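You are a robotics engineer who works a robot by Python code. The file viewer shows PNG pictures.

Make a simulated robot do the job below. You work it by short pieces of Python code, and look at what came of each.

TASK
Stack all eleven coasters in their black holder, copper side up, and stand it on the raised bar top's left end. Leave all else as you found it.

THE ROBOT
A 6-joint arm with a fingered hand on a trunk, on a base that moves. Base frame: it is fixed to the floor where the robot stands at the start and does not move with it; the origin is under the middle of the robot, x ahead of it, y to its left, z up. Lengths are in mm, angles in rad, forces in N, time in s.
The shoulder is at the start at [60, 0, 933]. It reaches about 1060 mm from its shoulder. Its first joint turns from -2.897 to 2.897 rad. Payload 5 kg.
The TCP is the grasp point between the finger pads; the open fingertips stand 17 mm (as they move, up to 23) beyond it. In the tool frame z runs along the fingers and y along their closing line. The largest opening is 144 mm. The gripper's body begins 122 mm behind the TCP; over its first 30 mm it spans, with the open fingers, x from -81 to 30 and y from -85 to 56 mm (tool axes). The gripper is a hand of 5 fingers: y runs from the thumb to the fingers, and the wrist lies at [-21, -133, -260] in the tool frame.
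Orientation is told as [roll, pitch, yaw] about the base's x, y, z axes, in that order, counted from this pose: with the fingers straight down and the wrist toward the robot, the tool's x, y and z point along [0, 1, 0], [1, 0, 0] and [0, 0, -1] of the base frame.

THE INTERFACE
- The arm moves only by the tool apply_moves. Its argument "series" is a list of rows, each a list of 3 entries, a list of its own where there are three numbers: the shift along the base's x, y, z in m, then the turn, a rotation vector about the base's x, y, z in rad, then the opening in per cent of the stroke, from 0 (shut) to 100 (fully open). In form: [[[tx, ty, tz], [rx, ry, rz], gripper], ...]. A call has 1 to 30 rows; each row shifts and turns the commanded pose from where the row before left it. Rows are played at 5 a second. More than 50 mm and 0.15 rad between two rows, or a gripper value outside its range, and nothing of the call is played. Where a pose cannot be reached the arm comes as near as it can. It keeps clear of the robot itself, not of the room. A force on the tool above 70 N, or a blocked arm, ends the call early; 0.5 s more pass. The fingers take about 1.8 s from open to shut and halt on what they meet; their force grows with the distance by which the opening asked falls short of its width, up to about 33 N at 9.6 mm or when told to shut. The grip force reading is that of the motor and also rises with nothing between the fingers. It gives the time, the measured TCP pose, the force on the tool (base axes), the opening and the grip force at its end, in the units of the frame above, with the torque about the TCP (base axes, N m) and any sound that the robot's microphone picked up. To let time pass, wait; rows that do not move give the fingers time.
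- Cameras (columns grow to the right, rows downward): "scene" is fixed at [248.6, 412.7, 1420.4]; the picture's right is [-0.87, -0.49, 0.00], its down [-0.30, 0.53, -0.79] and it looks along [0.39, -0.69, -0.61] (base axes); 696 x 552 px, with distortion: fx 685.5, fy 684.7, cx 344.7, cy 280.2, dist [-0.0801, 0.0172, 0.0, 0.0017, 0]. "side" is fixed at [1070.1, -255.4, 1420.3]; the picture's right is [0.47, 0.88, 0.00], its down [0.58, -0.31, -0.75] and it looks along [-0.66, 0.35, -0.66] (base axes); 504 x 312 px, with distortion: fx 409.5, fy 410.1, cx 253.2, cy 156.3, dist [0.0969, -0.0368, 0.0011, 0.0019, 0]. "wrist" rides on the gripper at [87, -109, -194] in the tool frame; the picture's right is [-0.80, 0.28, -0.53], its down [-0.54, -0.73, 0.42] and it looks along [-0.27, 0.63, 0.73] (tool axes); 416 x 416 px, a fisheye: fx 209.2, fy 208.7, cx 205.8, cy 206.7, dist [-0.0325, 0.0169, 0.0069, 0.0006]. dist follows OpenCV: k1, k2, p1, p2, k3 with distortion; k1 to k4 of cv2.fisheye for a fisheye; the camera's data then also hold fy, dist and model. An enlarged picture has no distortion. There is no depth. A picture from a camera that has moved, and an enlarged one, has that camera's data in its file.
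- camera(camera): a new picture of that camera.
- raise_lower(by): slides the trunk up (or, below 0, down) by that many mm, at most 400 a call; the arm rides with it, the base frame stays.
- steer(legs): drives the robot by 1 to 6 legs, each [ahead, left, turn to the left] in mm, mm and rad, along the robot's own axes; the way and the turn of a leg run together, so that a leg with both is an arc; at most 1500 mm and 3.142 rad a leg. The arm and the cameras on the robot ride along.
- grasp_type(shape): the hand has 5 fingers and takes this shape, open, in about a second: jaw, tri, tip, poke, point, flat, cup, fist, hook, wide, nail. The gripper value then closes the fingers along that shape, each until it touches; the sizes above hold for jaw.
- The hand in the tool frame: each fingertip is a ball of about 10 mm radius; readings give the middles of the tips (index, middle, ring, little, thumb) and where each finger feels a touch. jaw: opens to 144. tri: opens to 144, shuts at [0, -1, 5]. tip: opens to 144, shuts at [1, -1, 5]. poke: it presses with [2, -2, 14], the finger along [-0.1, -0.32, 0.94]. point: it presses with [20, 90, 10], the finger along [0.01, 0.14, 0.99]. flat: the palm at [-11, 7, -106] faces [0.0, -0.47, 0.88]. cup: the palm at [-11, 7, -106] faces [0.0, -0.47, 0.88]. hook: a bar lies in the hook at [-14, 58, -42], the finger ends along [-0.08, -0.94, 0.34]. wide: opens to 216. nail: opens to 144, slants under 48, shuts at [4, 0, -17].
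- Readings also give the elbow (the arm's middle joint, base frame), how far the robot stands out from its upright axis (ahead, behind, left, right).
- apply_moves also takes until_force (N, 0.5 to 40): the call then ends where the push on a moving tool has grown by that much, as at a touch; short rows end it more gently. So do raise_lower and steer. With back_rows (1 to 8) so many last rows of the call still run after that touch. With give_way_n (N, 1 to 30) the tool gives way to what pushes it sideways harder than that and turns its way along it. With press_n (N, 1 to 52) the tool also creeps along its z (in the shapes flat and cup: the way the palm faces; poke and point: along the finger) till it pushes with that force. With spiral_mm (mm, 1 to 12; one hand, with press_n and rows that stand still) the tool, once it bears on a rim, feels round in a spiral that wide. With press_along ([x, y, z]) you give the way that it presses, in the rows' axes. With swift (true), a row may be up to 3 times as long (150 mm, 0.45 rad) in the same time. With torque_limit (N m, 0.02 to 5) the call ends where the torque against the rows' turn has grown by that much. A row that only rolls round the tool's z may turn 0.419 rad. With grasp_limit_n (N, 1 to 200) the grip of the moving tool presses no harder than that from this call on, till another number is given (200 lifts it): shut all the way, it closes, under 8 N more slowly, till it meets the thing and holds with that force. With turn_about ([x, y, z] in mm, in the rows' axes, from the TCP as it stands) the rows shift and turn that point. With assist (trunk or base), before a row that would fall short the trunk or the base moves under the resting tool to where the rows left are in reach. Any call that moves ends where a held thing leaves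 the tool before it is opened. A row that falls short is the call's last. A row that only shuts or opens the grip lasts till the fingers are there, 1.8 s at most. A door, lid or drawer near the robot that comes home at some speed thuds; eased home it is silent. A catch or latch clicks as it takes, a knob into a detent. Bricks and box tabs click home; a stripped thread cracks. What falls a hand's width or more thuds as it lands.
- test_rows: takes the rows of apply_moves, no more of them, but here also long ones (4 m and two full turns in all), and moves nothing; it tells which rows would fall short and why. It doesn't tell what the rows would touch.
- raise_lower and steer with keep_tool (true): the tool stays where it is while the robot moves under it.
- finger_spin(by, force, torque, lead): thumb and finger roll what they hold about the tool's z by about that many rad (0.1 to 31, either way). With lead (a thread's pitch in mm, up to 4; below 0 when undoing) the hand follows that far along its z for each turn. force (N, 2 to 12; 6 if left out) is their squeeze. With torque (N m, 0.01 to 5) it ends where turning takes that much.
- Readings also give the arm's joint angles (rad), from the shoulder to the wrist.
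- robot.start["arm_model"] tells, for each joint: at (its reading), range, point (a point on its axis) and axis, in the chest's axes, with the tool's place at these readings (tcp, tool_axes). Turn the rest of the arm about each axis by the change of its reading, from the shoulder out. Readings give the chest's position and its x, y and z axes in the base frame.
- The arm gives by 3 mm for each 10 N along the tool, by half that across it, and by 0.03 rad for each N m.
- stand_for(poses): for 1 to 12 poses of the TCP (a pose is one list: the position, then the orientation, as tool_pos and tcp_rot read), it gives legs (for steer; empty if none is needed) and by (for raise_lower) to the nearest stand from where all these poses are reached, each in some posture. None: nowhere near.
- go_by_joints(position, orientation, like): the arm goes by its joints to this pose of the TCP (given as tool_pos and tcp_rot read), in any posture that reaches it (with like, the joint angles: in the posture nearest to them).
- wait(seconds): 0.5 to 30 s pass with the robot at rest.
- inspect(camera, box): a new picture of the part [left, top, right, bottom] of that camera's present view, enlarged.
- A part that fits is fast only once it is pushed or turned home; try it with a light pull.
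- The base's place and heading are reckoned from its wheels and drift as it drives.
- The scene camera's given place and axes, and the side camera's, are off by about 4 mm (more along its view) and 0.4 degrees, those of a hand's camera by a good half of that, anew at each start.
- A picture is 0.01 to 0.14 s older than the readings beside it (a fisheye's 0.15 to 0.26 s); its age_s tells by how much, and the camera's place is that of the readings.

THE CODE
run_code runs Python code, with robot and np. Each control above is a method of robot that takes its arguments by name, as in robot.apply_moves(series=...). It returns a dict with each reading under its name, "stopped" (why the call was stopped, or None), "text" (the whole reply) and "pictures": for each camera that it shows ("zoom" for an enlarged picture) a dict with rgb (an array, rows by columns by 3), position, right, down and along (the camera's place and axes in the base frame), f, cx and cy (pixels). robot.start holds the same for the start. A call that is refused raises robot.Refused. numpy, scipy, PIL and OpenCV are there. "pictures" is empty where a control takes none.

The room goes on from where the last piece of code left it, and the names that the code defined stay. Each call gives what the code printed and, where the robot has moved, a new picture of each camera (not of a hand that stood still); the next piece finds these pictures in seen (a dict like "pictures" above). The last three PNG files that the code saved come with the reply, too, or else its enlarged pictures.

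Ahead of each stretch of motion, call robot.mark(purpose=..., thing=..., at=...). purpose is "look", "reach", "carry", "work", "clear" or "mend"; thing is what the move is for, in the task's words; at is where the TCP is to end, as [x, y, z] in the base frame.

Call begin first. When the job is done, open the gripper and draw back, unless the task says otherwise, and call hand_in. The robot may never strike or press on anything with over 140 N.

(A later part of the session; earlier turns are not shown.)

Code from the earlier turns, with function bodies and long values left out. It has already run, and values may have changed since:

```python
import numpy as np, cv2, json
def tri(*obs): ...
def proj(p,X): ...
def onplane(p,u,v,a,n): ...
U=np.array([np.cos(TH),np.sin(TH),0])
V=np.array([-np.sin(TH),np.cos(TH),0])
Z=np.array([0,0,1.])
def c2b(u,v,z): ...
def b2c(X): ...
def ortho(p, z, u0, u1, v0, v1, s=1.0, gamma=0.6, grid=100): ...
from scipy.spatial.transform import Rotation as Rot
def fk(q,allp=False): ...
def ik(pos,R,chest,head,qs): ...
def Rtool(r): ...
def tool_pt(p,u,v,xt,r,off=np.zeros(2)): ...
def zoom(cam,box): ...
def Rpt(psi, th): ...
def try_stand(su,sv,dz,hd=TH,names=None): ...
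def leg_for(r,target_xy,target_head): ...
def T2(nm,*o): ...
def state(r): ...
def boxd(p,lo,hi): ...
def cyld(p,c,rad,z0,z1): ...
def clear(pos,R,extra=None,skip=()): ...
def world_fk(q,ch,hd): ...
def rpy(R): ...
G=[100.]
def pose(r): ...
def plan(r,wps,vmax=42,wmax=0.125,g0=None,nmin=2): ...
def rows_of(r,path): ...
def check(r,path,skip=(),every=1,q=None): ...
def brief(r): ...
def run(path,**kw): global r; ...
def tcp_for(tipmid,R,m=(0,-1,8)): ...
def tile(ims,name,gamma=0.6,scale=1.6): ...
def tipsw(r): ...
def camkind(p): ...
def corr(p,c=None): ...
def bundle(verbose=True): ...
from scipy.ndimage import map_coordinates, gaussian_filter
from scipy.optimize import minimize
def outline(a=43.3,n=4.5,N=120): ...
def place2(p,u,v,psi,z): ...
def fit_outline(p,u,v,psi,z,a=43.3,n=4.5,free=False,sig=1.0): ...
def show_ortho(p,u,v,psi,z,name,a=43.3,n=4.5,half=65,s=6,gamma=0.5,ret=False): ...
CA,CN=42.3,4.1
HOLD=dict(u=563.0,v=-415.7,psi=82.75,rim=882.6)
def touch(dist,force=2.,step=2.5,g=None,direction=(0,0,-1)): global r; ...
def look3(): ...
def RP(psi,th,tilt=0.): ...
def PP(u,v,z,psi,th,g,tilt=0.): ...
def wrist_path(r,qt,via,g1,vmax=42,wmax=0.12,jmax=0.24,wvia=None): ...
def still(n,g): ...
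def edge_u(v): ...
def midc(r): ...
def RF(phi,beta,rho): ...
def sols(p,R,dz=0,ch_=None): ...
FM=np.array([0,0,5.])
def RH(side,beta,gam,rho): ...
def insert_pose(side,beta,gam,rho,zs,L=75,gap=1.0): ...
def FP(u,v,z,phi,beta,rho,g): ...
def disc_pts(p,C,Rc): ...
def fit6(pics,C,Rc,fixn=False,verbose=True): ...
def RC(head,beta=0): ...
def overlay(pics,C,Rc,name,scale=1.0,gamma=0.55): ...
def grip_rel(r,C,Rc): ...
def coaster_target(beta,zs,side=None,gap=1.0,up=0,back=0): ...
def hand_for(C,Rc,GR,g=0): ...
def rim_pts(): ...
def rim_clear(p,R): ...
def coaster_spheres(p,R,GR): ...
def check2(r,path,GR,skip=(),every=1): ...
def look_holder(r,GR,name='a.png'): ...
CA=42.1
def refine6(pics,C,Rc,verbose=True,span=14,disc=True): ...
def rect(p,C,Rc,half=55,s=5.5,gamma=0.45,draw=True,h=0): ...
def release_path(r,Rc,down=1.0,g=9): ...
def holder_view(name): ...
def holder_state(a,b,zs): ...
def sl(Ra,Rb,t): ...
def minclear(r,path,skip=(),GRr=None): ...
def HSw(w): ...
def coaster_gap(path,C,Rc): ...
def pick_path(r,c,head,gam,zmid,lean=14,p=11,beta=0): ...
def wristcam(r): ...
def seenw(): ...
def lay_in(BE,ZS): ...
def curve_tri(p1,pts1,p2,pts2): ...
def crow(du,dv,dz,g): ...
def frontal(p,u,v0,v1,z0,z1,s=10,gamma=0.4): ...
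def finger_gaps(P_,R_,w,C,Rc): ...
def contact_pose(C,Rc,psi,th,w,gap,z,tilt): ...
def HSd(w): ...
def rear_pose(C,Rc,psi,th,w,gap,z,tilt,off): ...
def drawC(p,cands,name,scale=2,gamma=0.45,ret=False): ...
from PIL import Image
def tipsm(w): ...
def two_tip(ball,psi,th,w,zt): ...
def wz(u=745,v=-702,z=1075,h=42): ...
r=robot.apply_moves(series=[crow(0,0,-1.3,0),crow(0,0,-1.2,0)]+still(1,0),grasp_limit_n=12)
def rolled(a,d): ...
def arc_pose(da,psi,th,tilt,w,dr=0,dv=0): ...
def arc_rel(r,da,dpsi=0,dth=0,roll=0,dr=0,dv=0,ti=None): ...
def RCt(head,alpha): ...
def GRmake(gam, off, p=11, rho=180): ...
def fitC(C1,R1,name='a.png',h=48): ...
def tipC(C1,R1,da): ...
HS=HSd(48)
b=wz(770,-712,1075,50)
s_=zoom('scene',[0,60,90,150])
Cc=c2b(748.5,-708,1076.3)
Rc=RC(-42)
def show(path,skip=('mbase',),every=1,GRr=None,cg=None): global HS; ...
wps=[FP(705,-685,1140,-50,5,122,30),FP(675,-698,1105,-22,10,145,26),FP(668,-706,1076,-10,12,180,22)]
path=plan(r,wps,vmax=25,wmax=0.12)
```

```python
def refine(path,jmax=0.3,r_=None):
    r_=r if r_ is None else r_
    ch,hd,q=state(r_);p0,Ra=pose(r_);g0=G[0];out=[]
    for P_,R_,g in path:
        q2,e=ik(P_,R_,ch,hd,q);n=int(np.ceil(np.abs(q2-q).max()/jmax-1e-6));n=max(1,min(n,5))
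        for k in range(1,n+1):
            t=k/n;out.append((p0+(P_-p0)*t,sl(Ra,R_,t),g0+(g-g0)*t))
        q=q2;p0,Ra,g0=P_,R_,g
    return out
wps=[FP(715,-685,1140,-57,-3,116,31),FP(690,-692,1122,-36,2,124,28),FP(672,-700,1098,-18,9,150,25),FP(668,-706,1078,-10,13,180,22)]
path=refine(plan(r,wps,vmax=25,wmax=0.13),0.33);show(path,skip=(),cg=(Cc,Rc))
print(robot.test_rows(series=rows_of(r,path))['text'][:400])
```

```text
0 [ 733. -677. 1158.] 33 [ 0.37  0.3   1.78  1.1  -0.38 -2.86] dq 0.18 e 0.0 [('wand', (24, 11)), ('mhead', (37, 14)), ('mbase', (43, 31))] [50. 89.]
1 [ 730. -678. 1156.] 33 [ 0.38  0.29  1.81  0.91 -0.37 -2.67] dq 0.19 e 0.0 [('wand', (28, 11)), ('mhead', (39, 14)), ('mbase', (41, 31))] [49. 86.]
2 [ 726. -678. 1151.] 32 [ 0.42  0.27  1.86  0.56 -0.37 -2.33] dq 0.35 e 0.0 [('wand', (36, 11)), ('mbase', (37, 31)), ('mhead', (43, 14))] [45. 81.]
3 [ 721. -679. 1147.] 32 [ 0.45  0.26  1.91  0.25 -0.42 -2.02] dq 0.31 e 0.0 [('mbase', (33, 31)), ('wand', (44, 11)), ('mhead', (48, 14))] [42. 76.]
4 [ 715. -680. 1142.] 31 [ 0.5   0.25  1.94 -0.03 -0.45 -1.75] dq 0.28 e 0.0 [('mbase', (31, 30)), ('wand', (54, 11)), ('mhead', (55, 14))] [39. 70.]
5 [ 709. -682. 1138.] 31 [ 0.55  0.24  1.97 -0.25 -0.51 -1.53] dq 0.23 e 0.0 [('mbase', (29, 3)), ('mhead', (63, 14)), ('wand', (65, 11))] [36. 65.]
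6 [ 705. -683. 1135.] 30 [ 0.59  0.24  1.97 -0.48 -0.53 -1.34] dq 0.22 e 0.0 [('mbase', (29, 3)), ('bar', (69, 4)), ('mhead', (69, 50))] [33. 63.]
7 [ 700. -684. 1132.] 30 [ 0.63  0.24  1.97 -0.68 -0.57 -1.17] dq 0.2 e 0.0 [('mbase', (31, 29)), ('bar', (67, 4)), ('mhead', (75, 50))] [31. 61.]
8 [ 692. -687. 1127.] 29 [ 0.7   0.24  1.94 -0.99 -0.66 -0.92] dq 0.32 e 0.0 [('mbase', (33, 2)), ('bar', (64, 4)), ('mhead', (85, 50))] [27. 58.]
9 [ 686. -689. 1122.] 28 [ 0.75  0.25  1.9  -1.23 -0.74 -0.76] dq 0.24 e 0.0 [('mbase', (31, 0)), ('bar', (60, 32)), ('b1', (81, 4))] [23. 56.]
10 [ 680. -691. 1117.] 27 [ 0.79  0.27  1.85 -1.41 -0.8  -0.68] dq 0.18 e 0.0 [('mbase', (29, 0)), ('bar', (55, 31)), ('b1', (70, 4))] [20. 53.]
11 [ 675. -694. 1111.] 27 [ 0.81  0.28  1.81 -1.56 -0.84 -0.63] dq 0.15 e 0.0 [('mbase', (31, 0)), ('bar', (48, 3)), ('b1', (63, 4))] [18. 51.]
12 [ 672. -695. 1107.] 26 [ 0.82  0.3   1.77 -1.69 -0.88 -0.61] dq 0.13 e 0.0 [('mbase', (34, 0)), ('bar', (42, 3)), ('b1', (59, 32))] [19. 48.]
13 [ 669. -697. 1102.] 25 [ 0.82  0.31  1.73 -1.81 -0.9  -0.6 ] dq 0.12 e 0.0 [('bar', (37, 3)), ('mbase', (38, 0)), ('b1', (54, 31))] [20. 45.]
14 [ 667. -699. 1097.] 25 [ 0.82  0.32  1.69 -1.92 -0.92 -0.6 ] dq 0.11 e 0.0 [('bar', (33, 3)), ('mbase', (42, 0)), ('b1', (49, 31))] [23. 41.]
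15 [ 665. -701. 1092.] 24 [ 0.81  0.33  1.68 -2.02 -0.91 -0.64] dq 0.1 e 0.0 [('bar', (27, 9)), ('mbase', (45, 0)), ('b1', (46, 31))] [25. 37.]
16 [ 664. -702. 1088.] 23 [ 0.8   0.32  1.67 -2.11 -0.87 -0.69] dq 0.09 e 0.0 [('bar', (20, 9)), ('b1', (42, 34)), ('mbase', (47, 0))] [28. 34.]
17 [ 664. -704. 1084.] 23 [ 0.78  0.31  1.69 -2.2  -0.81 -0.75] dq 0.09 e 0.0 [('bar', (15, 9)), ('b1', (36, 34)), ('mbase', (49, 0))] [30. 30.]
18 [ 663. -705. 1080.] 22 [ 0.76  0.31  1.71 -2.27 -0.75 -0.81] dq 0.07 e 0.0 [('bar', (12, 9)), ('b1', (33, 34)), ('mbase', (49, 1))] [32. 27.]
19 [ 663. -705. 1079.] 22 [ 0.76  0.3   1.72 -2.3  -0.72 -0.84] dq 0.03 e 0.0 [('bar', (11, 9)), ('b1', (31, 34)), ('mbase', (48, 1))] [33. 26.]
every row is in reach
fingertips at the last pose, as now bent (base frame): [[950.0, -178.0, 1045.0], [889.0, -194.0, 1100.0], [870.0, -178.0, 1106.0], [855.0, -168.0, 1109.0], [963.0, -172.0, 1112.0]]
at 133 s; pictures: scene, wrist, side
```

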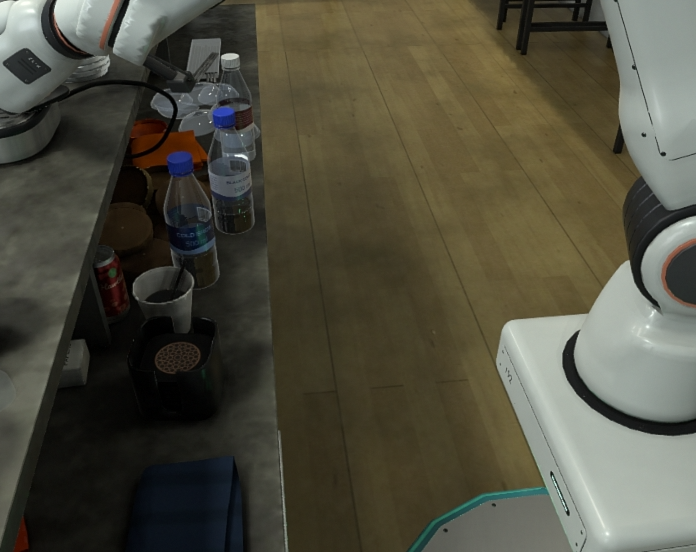

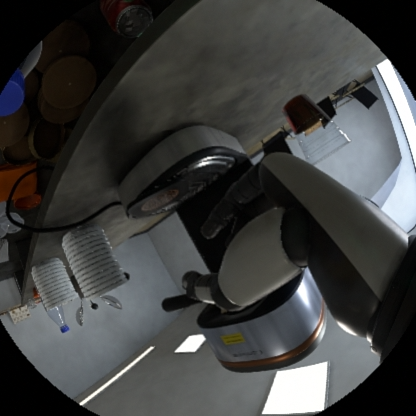

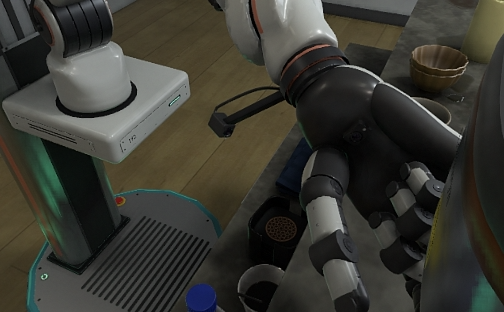

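```python
robot.mark(purpose='reach',thing='coaster on the drip tray',at=path[-1][0].tolist())
run(path)
b=wz(748,-708,1076,42);s_=zoom('scene',[0,55,90,145])
Cc,Rc=fit6([b,s_],Cc,Rc)
drawC(b,[(Cc,Rc)],'a.png',2.2);drawC(s_,[(Cc,Rc)],'b.png',1.4)
```

```text
t 136.9 stop None tcp [ 664.3 -704.9 1078.2] F [0.4 0.1 0.1] w 33.5 grip 0.0 q [0.759, 0.302, 0.0, 1.719, -2.286, -0.709, -0.855]
 tips(tool) [-0.3, 26.4, 6.1] [0.2, -26.5, 3.6] index [ 664.6 -704.6 1051.1] thumb [ 673.3 -706.7 1103.3]
fit [ 748.5 -708.7 1075.5] heading -35.5 nose down 0.5 left up -1.3 n 156 med res 0.21
at 137 s; pictures: scene, wrist, side, a.png, b.png
```

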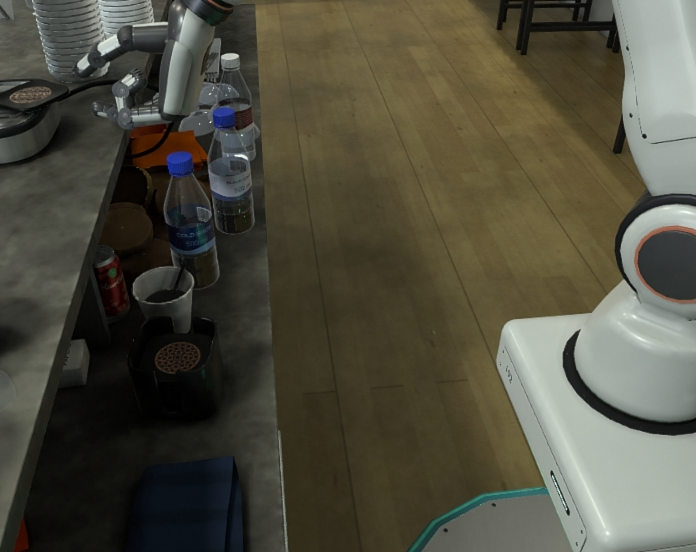

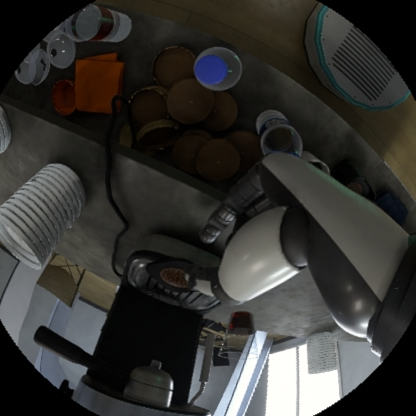

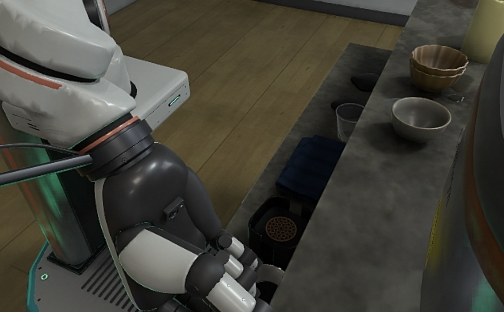

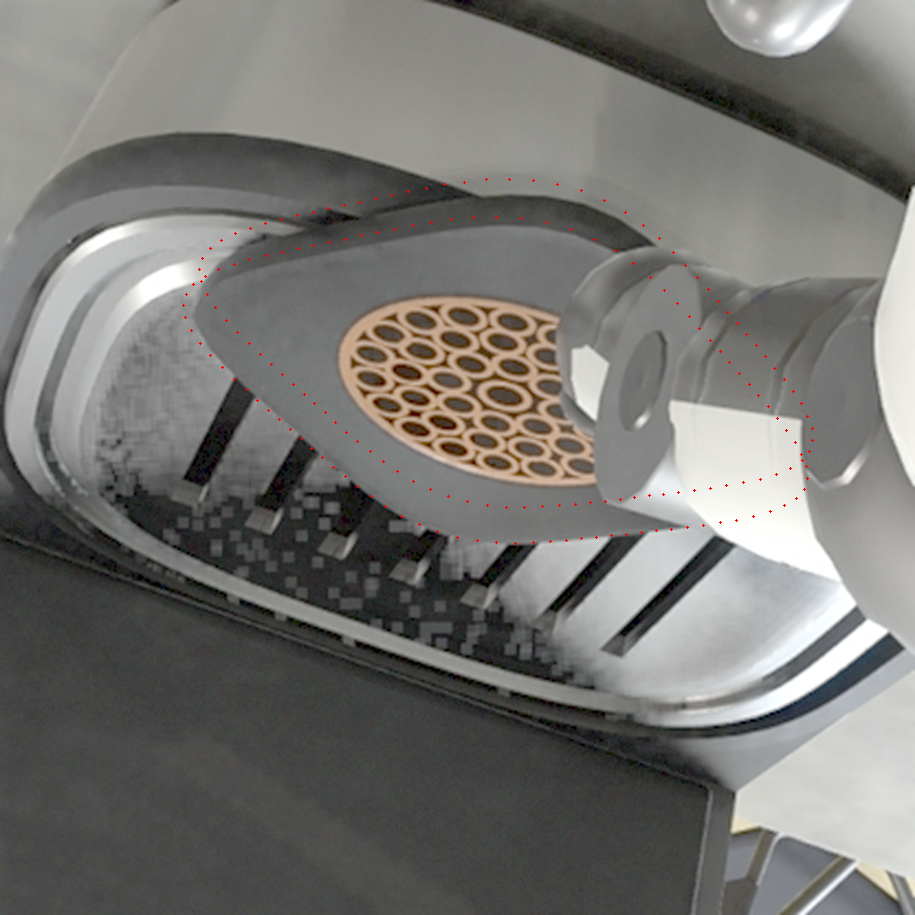

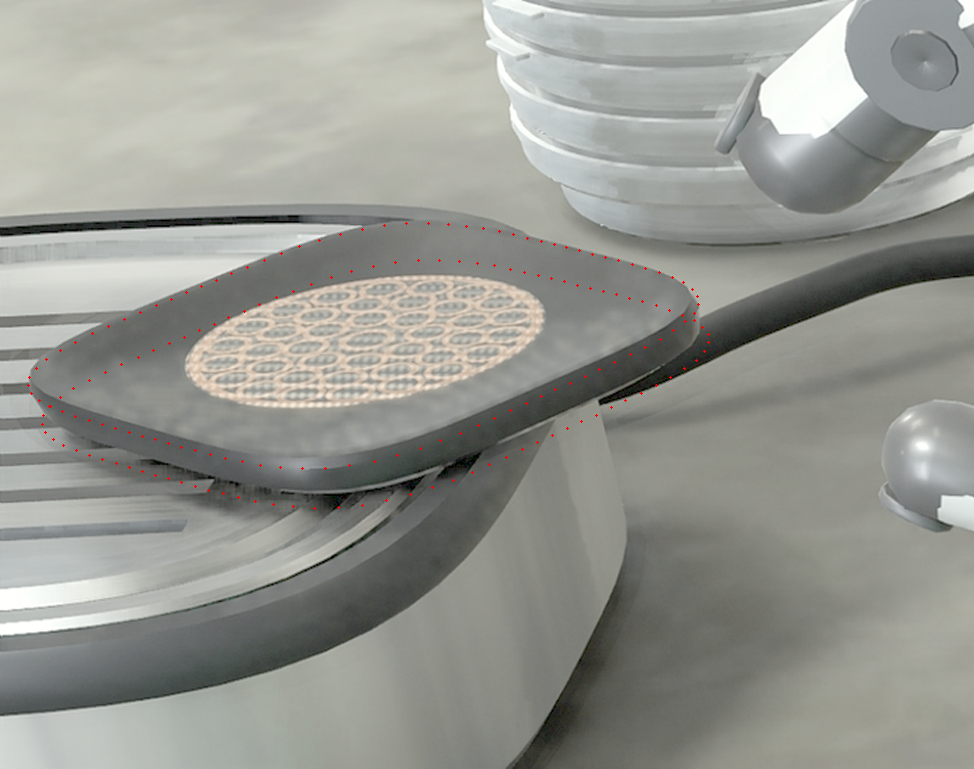

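```python
wps=[FP(695,-709.5,1074,-10,15,180,18),FP(712.5,-712,1073.2,-10,15,180,14)]
path=plan(r,wps,vmax=14);show(path,skip=(),cg=(Cc,Rc))
robot.mark(purpose='reach',thing='coaster on the drip tray',at=path[-1][0].tolist())
run(path)
r=robot.apply_moves(series=still(1,0),grasp_limit_n=10);G[0]=0;brief(r)
b=wz(735,-708,1076,48);s_=zoom('scene',[0,55,90,145])
Cc,Rc=fit6([b,s_],Cc,Rc)
tile([b,s_],'a.png',0.5,1.2)
```

```text
0 [ 671. -706. 1077.] 21 [ 0.75  0.32  1.69 -2.32 -0.72 -0.81] dq 0.05 e 0.0 [('bar', (6, 9)), ('b1', (31, 34)), ('mbase', (41, 1))] [28. 20.]
1 [ 682. -708. 1076.] 19 [ 0.73  0.35  1.64 -2.38 -0.74 -0.73] dq 0.08 e 0.0 [('bar', (5, 9)), ('mbase', (30, 1)), ('b1', (35, 37))] [20. 12.]
2 [ 694. -709. 1075.] 17 [ 0.72  0.38  1.59 -2.4  -0.75 -0.7 ] dq 0.04 e 0.0 [('bar', (5, 9)), ('mbase', (19, 0)), ('b1', (37, 35))] [15.  8.]
3 [ 704. -711. 1075.] 15 [ 0.71  0.41  1.56 -2.41 -0.76 -0.68] dq 0.03 e 0.0 [('bar', (4, 9)), ('mbase', (9, 0)), ('b1', (40, 38))] [13.  6.]
4 [ 708. -711. 1074.] 14 [ 0.7   0.42  1.55 -2.41 -0.76 -0.67] dq 0.01 e 0.0 [('bar', (4, 9)), ('mbase', (5, 0)), ('b1', (40, 17))] [13.  6.]
t 138.5 stop None tcp [ 707.5 -711.8 1075.4] F [ 0.8 -0.3 -0.8] w 19.5 grip 0.1 q [0.702, 0.414, 0.0, 1.541, -2.431, -0.768, -0.644]
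 tips(tool) [0.7, 18.5, 5.7] [0.0, -19.8, 4.7] index [ 707.8 -712.7 1056.1] thumb [ 717.1 -713.5 1093.2]
t 140.0 stop None tcp [ 707.6 -711.8 1075.4] F [-0.   0.5 -0.8] w 4.2 grip 9.7 q [0.703, 0.414, 0.0, 1.543, -2.429, -0.768, -0.646]
 tips(tool) [2.0, 10.7, 5.7] [-0.1, -12.7, 3.9] index [ 709.8 -714.3 1063.6] thumb [ 714.6 -713.  1086.6]
 > mean force: [0.07, -0.05, -0.09]
 > touch: [[1.9, 2.3, 3.7], -, -, -, [-0.3, -5.0, 6.0]]
fit [ 748.9 -707.4 1077.3] heading -41.3 nose down 0.4 left up -2.5 n 144 med res 0.22
at 140 s; pictures: scene, wrist, side, a.png
```

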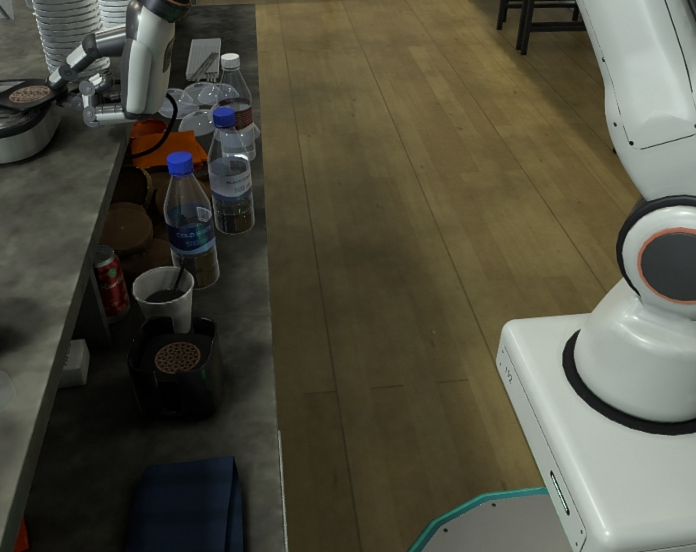

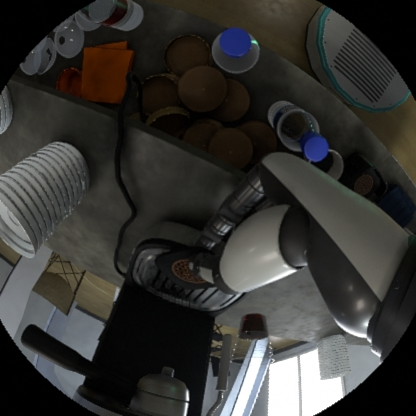

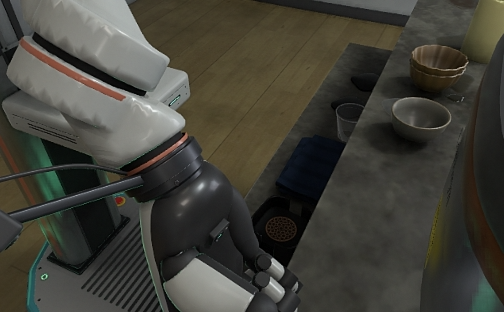

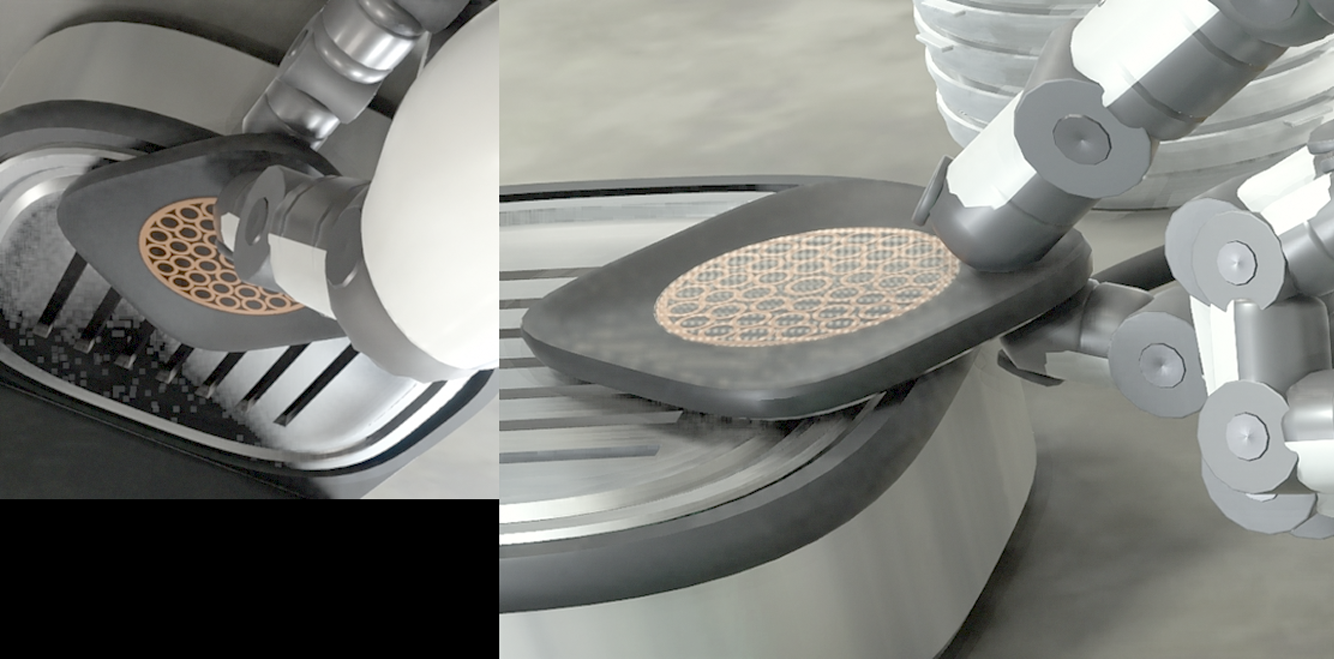

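```python
p,R=pose(r);pin=p+R@FM
Rc=RC(-38);Q=Rot.from_rotvec(Rot.from_euler('z',np.radians(-10)).apply(V)*np.radians(12)).as_matrix()
GR=grip_rel(r,pin+Q@(Cc-pin),Q@Rc)   # as it will hang once lifted
ZS=860.;side=HOLD['psi']-90
pc_=b2c(pin)
wps=[FP(pc_[0]-1,pc_[1],pc_[2]+10,-10,10,180,0),FP(pc_[0]-8,pc_[1]+2,pc_[2]+26,-9,5,180,0),FP(650,-670,1122,-2,4,180,0),
     hand_for(c2b(625,-540,1105),RC(-15,3),GR),hand_for(c2b(588,-440,1062),RC(side,8),GR),hand_for(c2b(566,-420,1010),RC(side,22),GR)]
path=plan(r,wps,vmax=34,wmax=0.10);show(path,skip=('mbase',),GRr=GR)
```

```text
0 [ 707. -712. 1080.] 0 [ 0.71  0.4   1.59 -2.35 -0.71 -0.76] dq 0.11 e 0.0 [('bar', (7, 9)), ('b1', (40, 17)), ('mback', (65, 71))] 
1 [ 703. -711. 1094.] 0 [ 0.74  0.36  1.66 -2.15 -0.64 -0.99] dq 0.24 e 0.0 [('bar', (17, 9)), ('b1', (42, 17)), ('mback', (68, 71))] 
2 [ 683. -701. 1111.] 0 [ 0.78  0.3   1.74 -2.   -0.68 -1.16] dq 0.17 e 0.0 [('bar', (32, 9)), ('b1', (51, 35)), ('wand', (71, 72))] 
3 [ 657. -682. 1121.] 0 [ 0.81  0.22  1.81 -1.96 -0.76 -1.22] dq 0.07 e 0.0 [('bar', (43, 9)), ('b1', (58, 34)), ('wand', (76, 71))] 
4 [ 635. -657. 1122.] 0 [ 0.83  0.16  1.88 -1.92 -0.83 -1.28] dq 0.07 e 0.0 [('bar', (54, 9)), ('b1', (57, 9)), ('wand', (86, 71))] 
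5 [ 619. -629. 1118.] 0 [ 0.84  0.12  1.95 -1.88 -0.9  -1.33] dq 0.07 e 0.0 [('b1', (53, 9)), ('bar', (63, 9)), ('wand', (104, 71))] 
6 [ 605. -599. 1113.] 0 [ 0.85  0.08  2.   -1.87 -0.96 -1.36] dq 0.06 e 0.0 [('b1', (50, 9)), ('bar', (72, 9)), ('wand', (124, 70))] 
7 [ 592. -569. 1106.] 0 [ 0.84  0.04  2.05 -1.87 -1.01 -1.38] dq 0.05 e 0.0 [('b1', (56, 3)), ('bar', (73, 0)), ('b2', (143, 4))] 
8 [ 581. -539. 1098.] 0 [ 0.82 -0.    2.11 -1.88 -1.03 -1.38] dq 0.06 e 0.0 [('b1', (67, 3)), ('bar', (70, 69)), ('b2', (165, 4))] 
9 [ 571. -509. 1088.] 0 [ 0.79 -0.04  2.17 -1.89 -1.03 -1.39] dq 0.06 e 0.0 [('bar', (58, 70)), ('b1', (85, 3)), ('bowl', (142, 72))] 
10 [ 562. -480. 1075.] 0 [ 0.76 -0.08  2.22 -1.91 -1.02 -1.39] dq 0.05 e 0.0 [('bar', (43, 70)), ('b1', (106, 30)), ('bowl', (120, 71))] 
11 [ 549. -458. 1054.] 0 [ 0.74 -0.08  2.25 -1.96 -1.05 -1.35] dq 0.05 e 0.0 [('bar', (21, 70)), ('bowl', (108, 71)), ('holder', (123, 9))] 
12 [ 541. -448. 1036.] 0 [ 0.71 -0.07  2.24 -2.07 -1.06 -1.21] dq 0.13 e 0.0 [('bar', (16, 70)), ('bowl', (108, 71)), ('holder', (113, 9))] 
13 [ 536. -445. 1024.] 0 [ 0.68 -0.06  2.22 -2.14 -1.08 -1.1 ] dq 0.11 e 0.0 [('bar', (22, 70)), ('holder', (107, 9)), ('bowl', (111, 71))] 
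14 [ 534. -445. 1019.] 0 [ 0.67 -0.05  2.21 -2.17 -1.09 -1.05] dq 0.05 e 0.0 [('bar', (25, 70)), ('holder', (105, 9)), ('bowl', (115, 71))]
at 140 s; pictures: none, as the robot has not moved
```

```python
robot.mark(purpose='carry',thing='coaster from the drip tray',at=path[-1][0].tolist())
run(path)
pics,C_,Rc_=look_holder(r,GR)
C2,R2=fit6(pics,C_,Rc_)
print('expected',b2c(C_).round(1))
Image.fromarray(np.hstack([rect(p_,C2,R2,half=55,s=4.4) for p_ in pics])).save('a.png')
tile(pics[:2],'b.png',0.45,1.2)
```

```text
t 144.1 stop None tcp [ 534.6 -443.9 1018.8] F [ 0.6  0.6 -0.4] w 5.2 grip 10.0 q [0.672, -0.051, 0.0, 2.21, -2.173, -1.091, -1.054]
 tips(tool) [2.1, 8.7, 5.0] [-0.3, -13.3, 4.5] index [ 535.9 -443.9 1008.6] thumb [ 543.9 -442.3 1029.2]
 > touch: [[2.2, 2.0, 5.3], -, -, -, [1.0, -4.9, 5.3]]
fit [ 565.7 -419.5 1012.2] heading -0.6 nose down 18.0 left up -2.5 n 186 med res 0.35
expected [ 566.9 -418.7 1010.3]
at 144 s; pictures: scene, wrist, side, a.png, b.png
```

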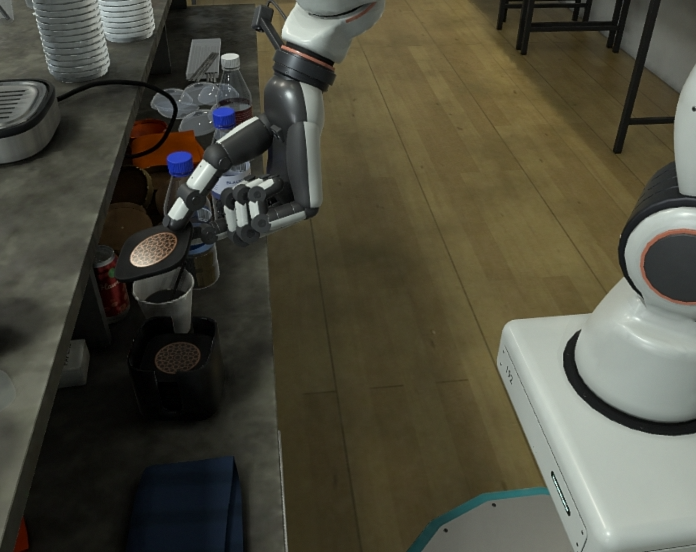

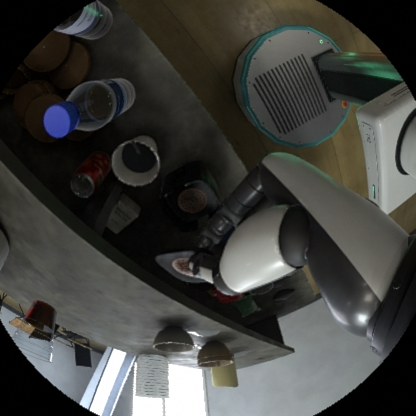

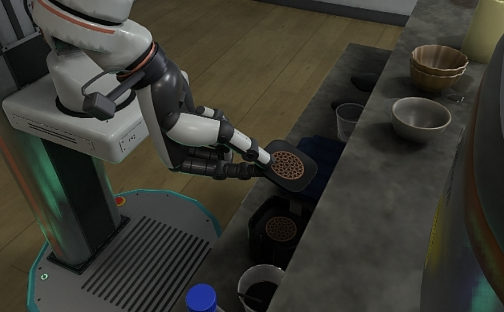

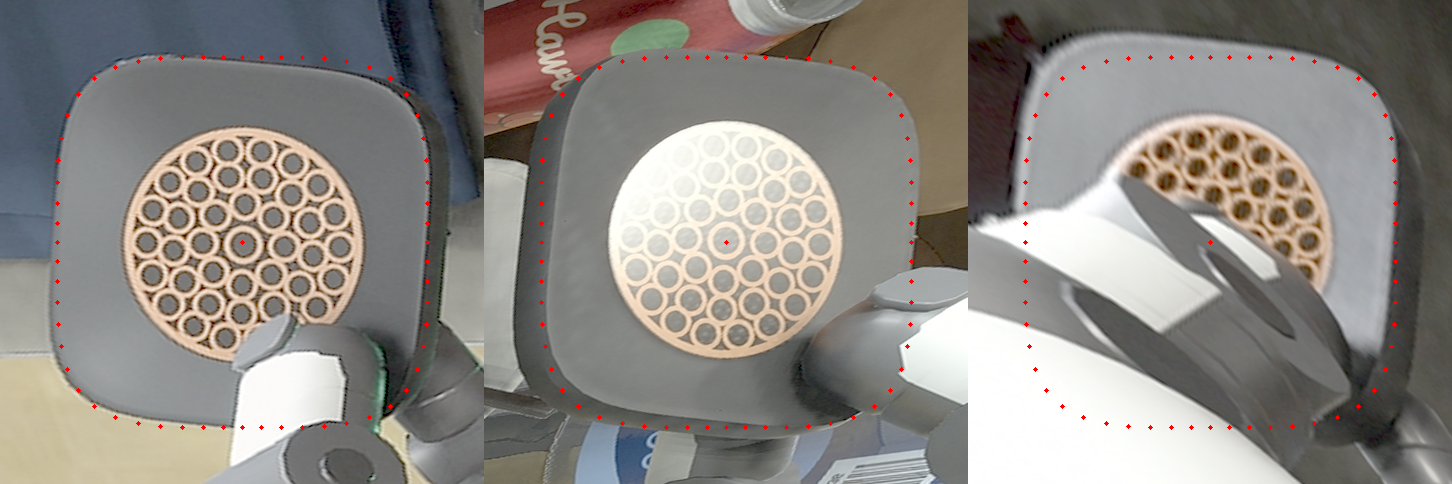

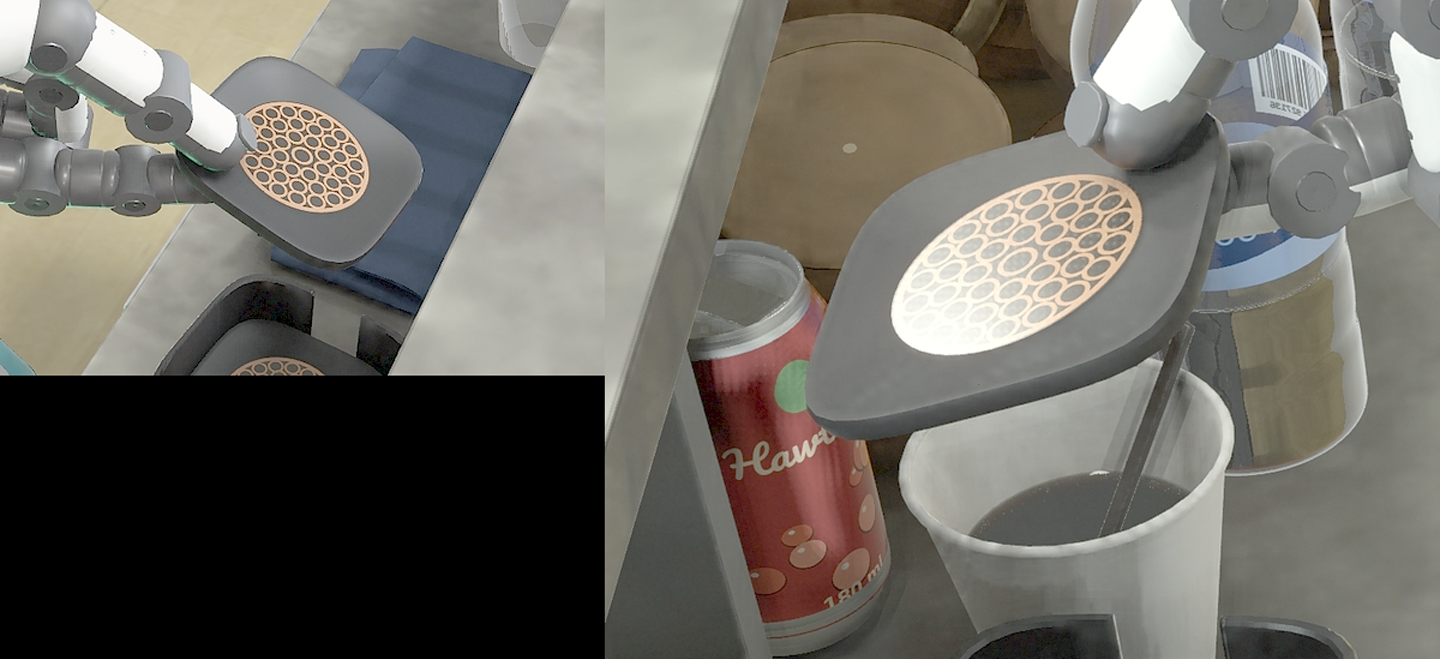

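```python
def yawfit(pics,C,Rc,span=14):
    """use only the silhouette on the side away from each camera (the top face's own edge)"""
    o,nn=outline(CA,CN,160);angs=np.arange(-span,span+.1,0.25);sc=[]
    gs=[(corr(p),[gaussian_filter(np.log(p['rgb'][...,c].astype(float)+8),1.2) for c in range(3)]) for p in pics]
    for a_ in angs:
        R_=Rc@Rot.from_euler('z',np.radians(a_)).as_matrix();t=0
        for pc,g in gs:
            vd=R_.T@(pc['position']-C);m=(nn@vd[:2])<0.1*np.linalg.norm(vd[:2])
            f=lambda w,gg: map_coordinates(gg,proj(pc,C-0.5*R_[:,2]+w[m]@R_[:,:2].T)[:,::-1].T,order=1,mode='nearest')
            d=np.sqrt(sum((f(o+0.7*nn,gg)-f(o-0.7*nn,gg))**2 for gg in g));t+=np.sqrt(np.minimum(d,0.6)+0.01).sum()
        sc.append(t)
    a_=angs[np.argmax(gaussian_filter(np.array(sc),3))];Rc=Rc@Rot.from_euler('z',np.radians(a_)).as_matrix()
    print('yaw change',a_,'heading',round(np.degrees(np.arctan2(Rc[:,0]@V,Rc[:,0]@U)),1));return Rc
R2=yawfit(pics[:2],C2,R2)
Image.fromarray(np.hstack([rect(p_,C2,R2,half=55,s=4.4) for p_ in pics[:2]])).save('a.png')
GR=grip_rel(r,C2,R2);HS=HSw(4);ch,hd,q=state(r)
for be in(28,32,36,40,44):
    P_,R_,_=hand_for(*coaster_target(be,ZS),GR);qq,e=ik(P_,R_,ch,hd,q)
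    HS=HSw(4);a_=rim_clear(P_,R_);HS=HSw(13);b_=rim_clear(P_-Z,R_);HS=HSw(4)
    print(be,a_,b_,qq[[0,1,3,4,5,6]].round(2),round(e,1),clear(P_,R_,coaster_spheres(P_,R_,GR),('holder',)))
```

```text
yaw change -1.25 heading -1.9
28 (np.float64(-8.2), 2) (np.float64(-10.6), 2) [ 0.6   0.2   2.22 -2.23 -0.89 -1.01] 0.0 [('cup', (42, 40)), ('counter', (60, 27)), ('b1', (77, 25))]
32 (np.float64(-2.2), 2) (np.float64(-6.0), 2) [ 0.58  0.21  2.16 -2.3  -0.97 -0.85] 0.0 [('cup', (42, 40)), ('counter', (60, 27)), ('b1', (73, 25))]
36 (np.float64(3.8), 2) (np.float64(0.0), 2) [ 0.56  0.24  2.09 -2.35 -1.05 -0.71] 0.0 [('cup', (42, 40)), ('counter', (60, 27)), ('b1', (70, 25))]
40 (np.float64(9.7), 2) (np.float64(6.0), 2) [ 0.54  0.26  2.02 -2.39 -1.15 -0.59] 0.0 [('cup', (42, 40)), ('counter', (60, 27)), ('b1', (69, 25))]
44 (np.float64(15.5), 2) (np.float64(11.9), 2) [ 0.52  0.3   1.95 -2.41 -1.25 -0.47] 0.0 [('cup', (42, 40)), ('counter', (60, 27)), ('b1', (69, 25))]
at 144 s; pictures: a.png
```

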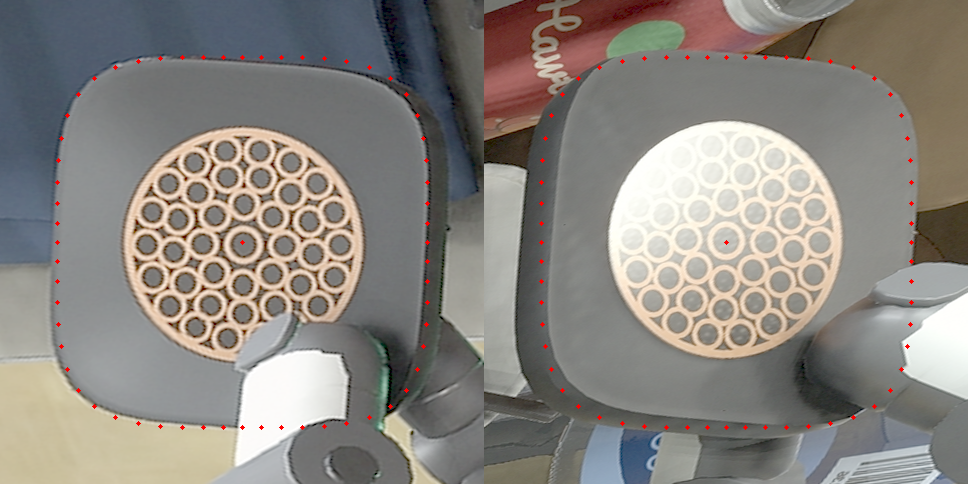

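```python
def stereo_plane(pa,pb,C,Rc,rad=24,verbose=True):
    xs=np.arange(-rad,rad+.01,0.4);X_,Y_=np.meshgrid(xs,xs);m=np.hypot(X_,Y_)<rad
    gs=[(corr(p),np.log(p['rgb'][...,0].astype(float)+8)) for p in(pa,pb)]
    def img(k,C_,R_):
        pc,g=gs[k];q=proj(pc,(C_+X_[...,None]*R_[:,0]+Y_[...,None]*R_[:,1]).reshape(-1,3))
        im=map_coordinates(g,q[:,::-1].T,order=1,mode='nearest').reshape(X_.shape)
        hp=gaussian_filter(im,1.2)-gaussian_filter(im,6);return hp/np.sqrt(gaussian_filter(hp**2,8)+1e-4)
    def mk(x):
        return C+Rc[:,2]*x[0],Rot.from_rotvec(Rc[:,0]*x[1]/25+Rc[:,1]*x[2]/25).as_matrix()@Rc
    def f(x):
        C_,R_=mk(x);d=np.cross(C_-gs[0][0]['position'],C_-gs[1][0]['position']);d/=np.linalg.norm(d)
        return -(img(0,C_+d*x[3],R_)*img(1,C_-d*x[3],R_))[m].mean()
    s=minimize(f,np.zeros(4),method='Powell',options=dict(xtol=0.02,ftol=1e-4));C_,R_=mk(s.x)
    if verbose: print('ncc',round(-s.fun,2),s.x.round(2),b2c(C_).round(1),'nose down',round(-np.degrees(np.arcsin(R_[2,0])),1),'left up',round(np.degrees(np.arcsin(R_[2,1])),1))
    return C_,R_
C3,R3=stereo_plane(pics[0],pics[1],C2,R2)
R3=yawfit(pics[:2],C3,R3)
Image.fromarray(np.hstack([rect(p_,C3,R3,half=55,s=5.5) for p_ in pics[:2]])).save('a.png')
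```

```text
ncc 0.83 [-0.04  0.34 -0.28  0.49] [ 565.7 -419.5 1012.1] nose down 17.3 left up -2.1
yaw change 0.75 heading -1.1
at 144 s; pictures: a.png
```

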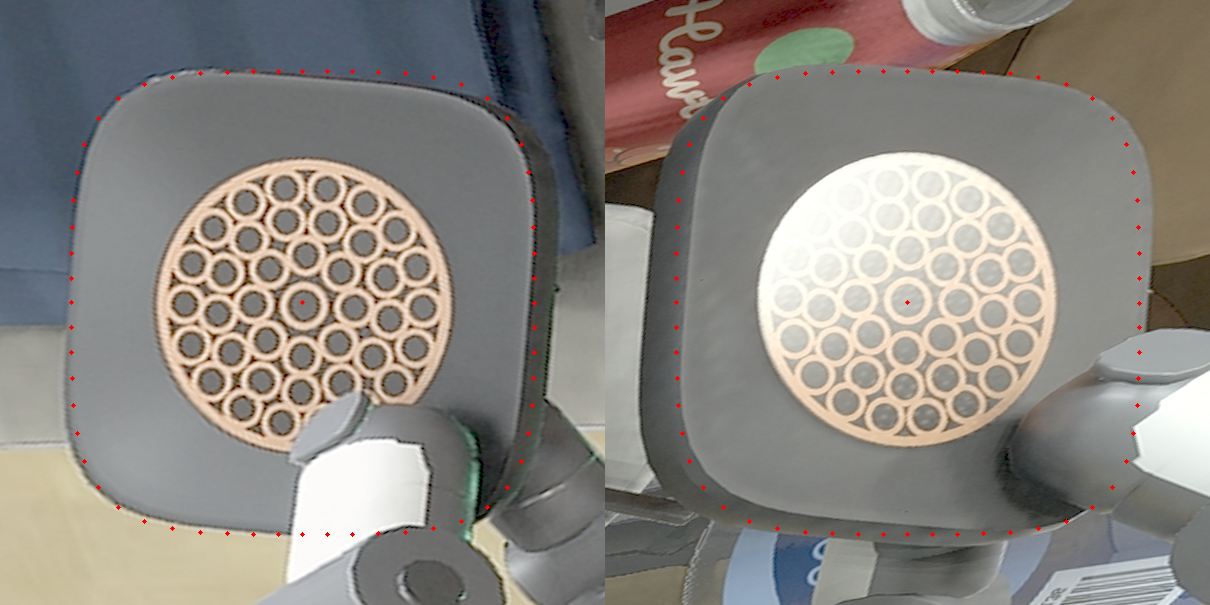

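```python
R3=R3@Rot.from_euler('z',np.radians(-4)).as_matrix()
GR=grip_rel(r,C3,R3);BE=39
wps=[hand_for(*coaster_target(33,ZS,up=85,back=4),GR),hand_for(*coaster_target(BE,ZS,up=36,back=1.5),GR)]
path=plan(r,wps,vmax=26,wmax=0.10);show(path,skip=('holder',),GRr=GR,every=2)
robot.mark(purpose='carry',thing='coaster from the drip tray',at=hand_for(*coaster_target(BE,ZS),GR)[0].tolist())
run(path)
pics,C_,Rc_=look_holder(r,GR)
C2,R2=fit6(pics,C_,Rc_)
print('expected',b2c(C_).round(1),'wanted',b2c(coaster_target(BE,ZS,up=36,back=1.5)[0]).round(1))
Image.fromarray(np.hstack([rect(p_,C2,Rc_,half=55,s=4.4) for p_ in pics[:2]])).save('a.png')
tile(pics[:2],'b.png',0.45,1.2)
```

```text
0 [ 535. -443. 1017.] 0 [ 0.66 -0.03  2.17 -2.2  -1.13 -0.97] dq 0.09 e 0.0 [('bar', (25, 70)), ('bowl', (114, 71)), ('cup', (130, 83))] 
2 [ 537. -440.  995.] 0 [ 0.61  0.08  2.06 -2.29 -1.25 -0.7 ] dq 0.12 e 0.0 [('bar', (43, 71)), ('cup', (100, 83)), ('bowl', (123, 71))] 
4 [ 544. -440.  952.] 0 [ 0.57  0.21  1.98 -2.34 -1.28 -0.58] dq 0.06 e 0.0 [('cup', (61, 83)), ('bar', (72, 5)), ('b1', (104, 25))] 
5 [ 545. -441.  943.] 0 [ 0.56  0.23  1.97 -2.35 -1.28 -0.58] dq 0.02 e 0.0 [('cup', (56, 83)), ('bar', (72, 5)), ('b1', (95, 25))] 
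t 145.8 stop None tcp [ 543.7 -441.   942.3] F [ 0.1 -0.6 -0.2] w 5.2 grip 10.4 q [0.565, 0.227, 0.0, 1.977, -2.347, -1.285, -0.579]
 tips(tool) [2.1, 8.7, 5.0] [0.2, -14.7, 4.2] index [ 541.3 -439.9  932.4] thumb [ 557.1 -441.6  949.7]
 > touch: [[1.8, 1.8, 5.1], -, -, -, [1.5, -5.3, 5.0]]
fit [ 573.6 -418.2  927. ] heading -11.4 nose down 37.7 left up -1.6 n 192 med res 0.45
expected [ 572.2 -417.4  926.7] wanted [ 573.4 -417.   927.5]
at 146 s; pictures: scene, wrist, side, a.png, b.png
```

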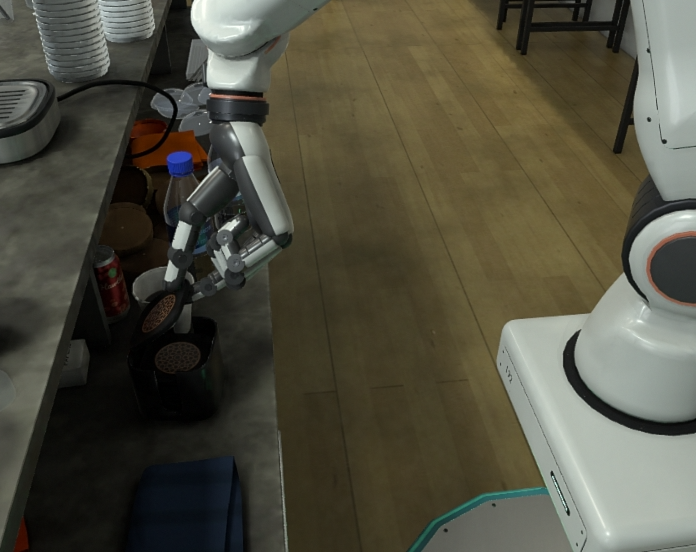

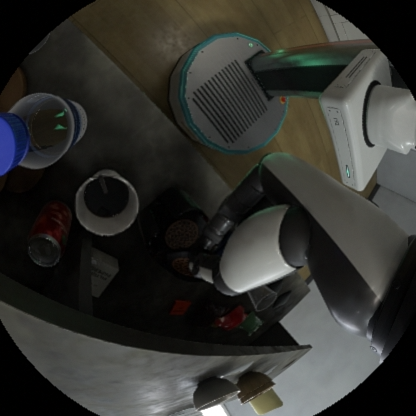

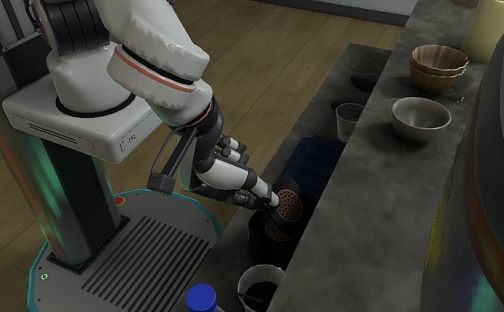

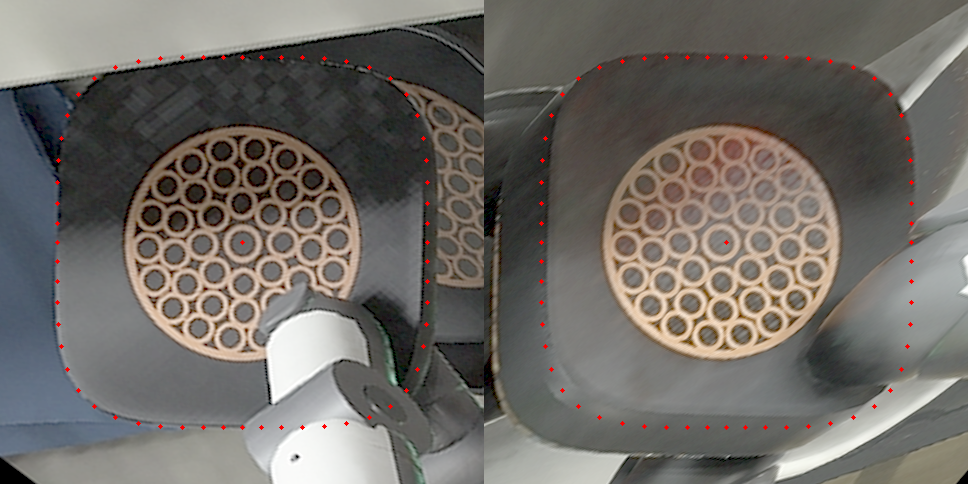

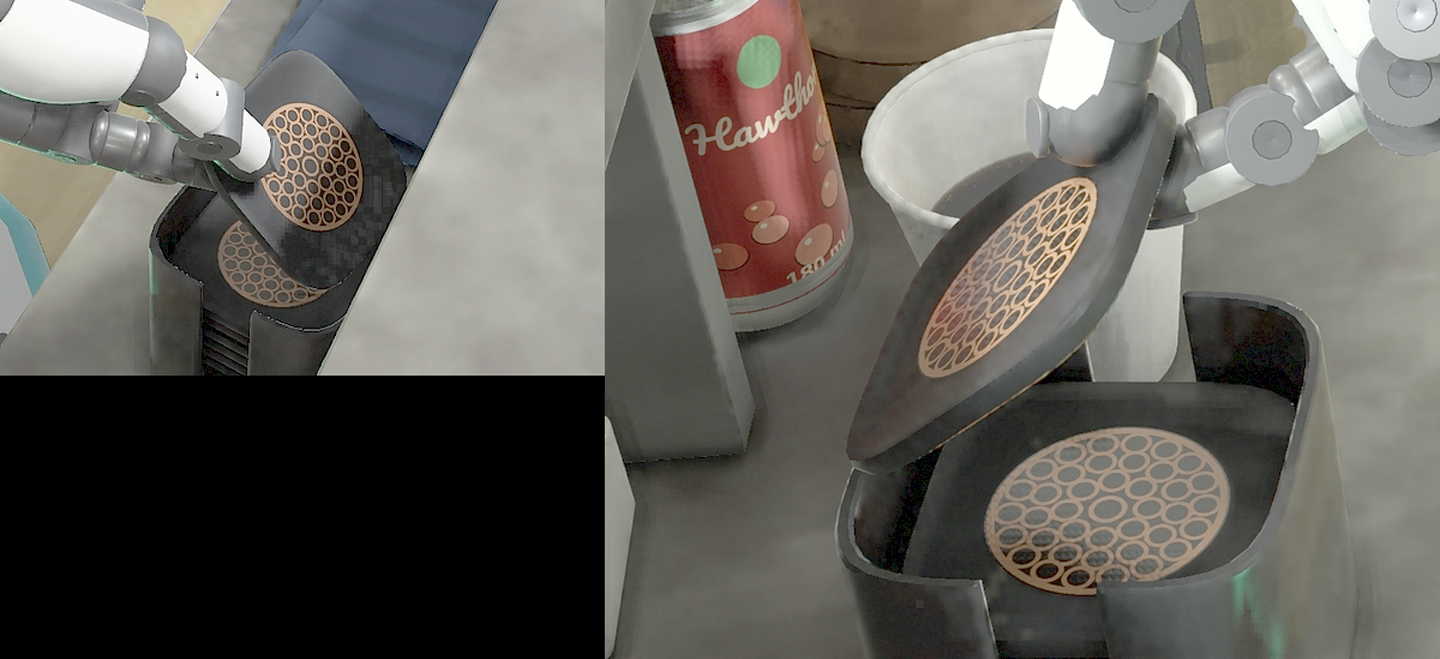

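```python
Rm=sl(Rc_,R2,0.35)
GR=grip_rel(r,C2+c2b(0,0.3,0),Rm)
lay_in(BE,ZS)
a_,b_=holder_view('a.png')
```

```text
t 147.1 stop None tcp [ 546.  -440.   907.1] F [ 0.5 -0.6 -1.2] w 5.2 grip 9.9 q [0.562, 0.295, 0.0, 1.984, -2.363, -1.215, -0.646]
 tips(tool) [2.1, 8.7, 5.0] [0.2, -14.7, 4.2] index [ 543.4 -439.   897.2] thumb [ 559.5 -440.4  914.3]
 > touch: [[1.9, 1.6, 4.9], -, -, -, [1.3, -5.2, 5.2]]
coaster at [ 575.19 -416.29  891.58] wanted [ 574.94 -417.22  891.47]
at 147 s; pictures: scene, wrist, side, a.png
```

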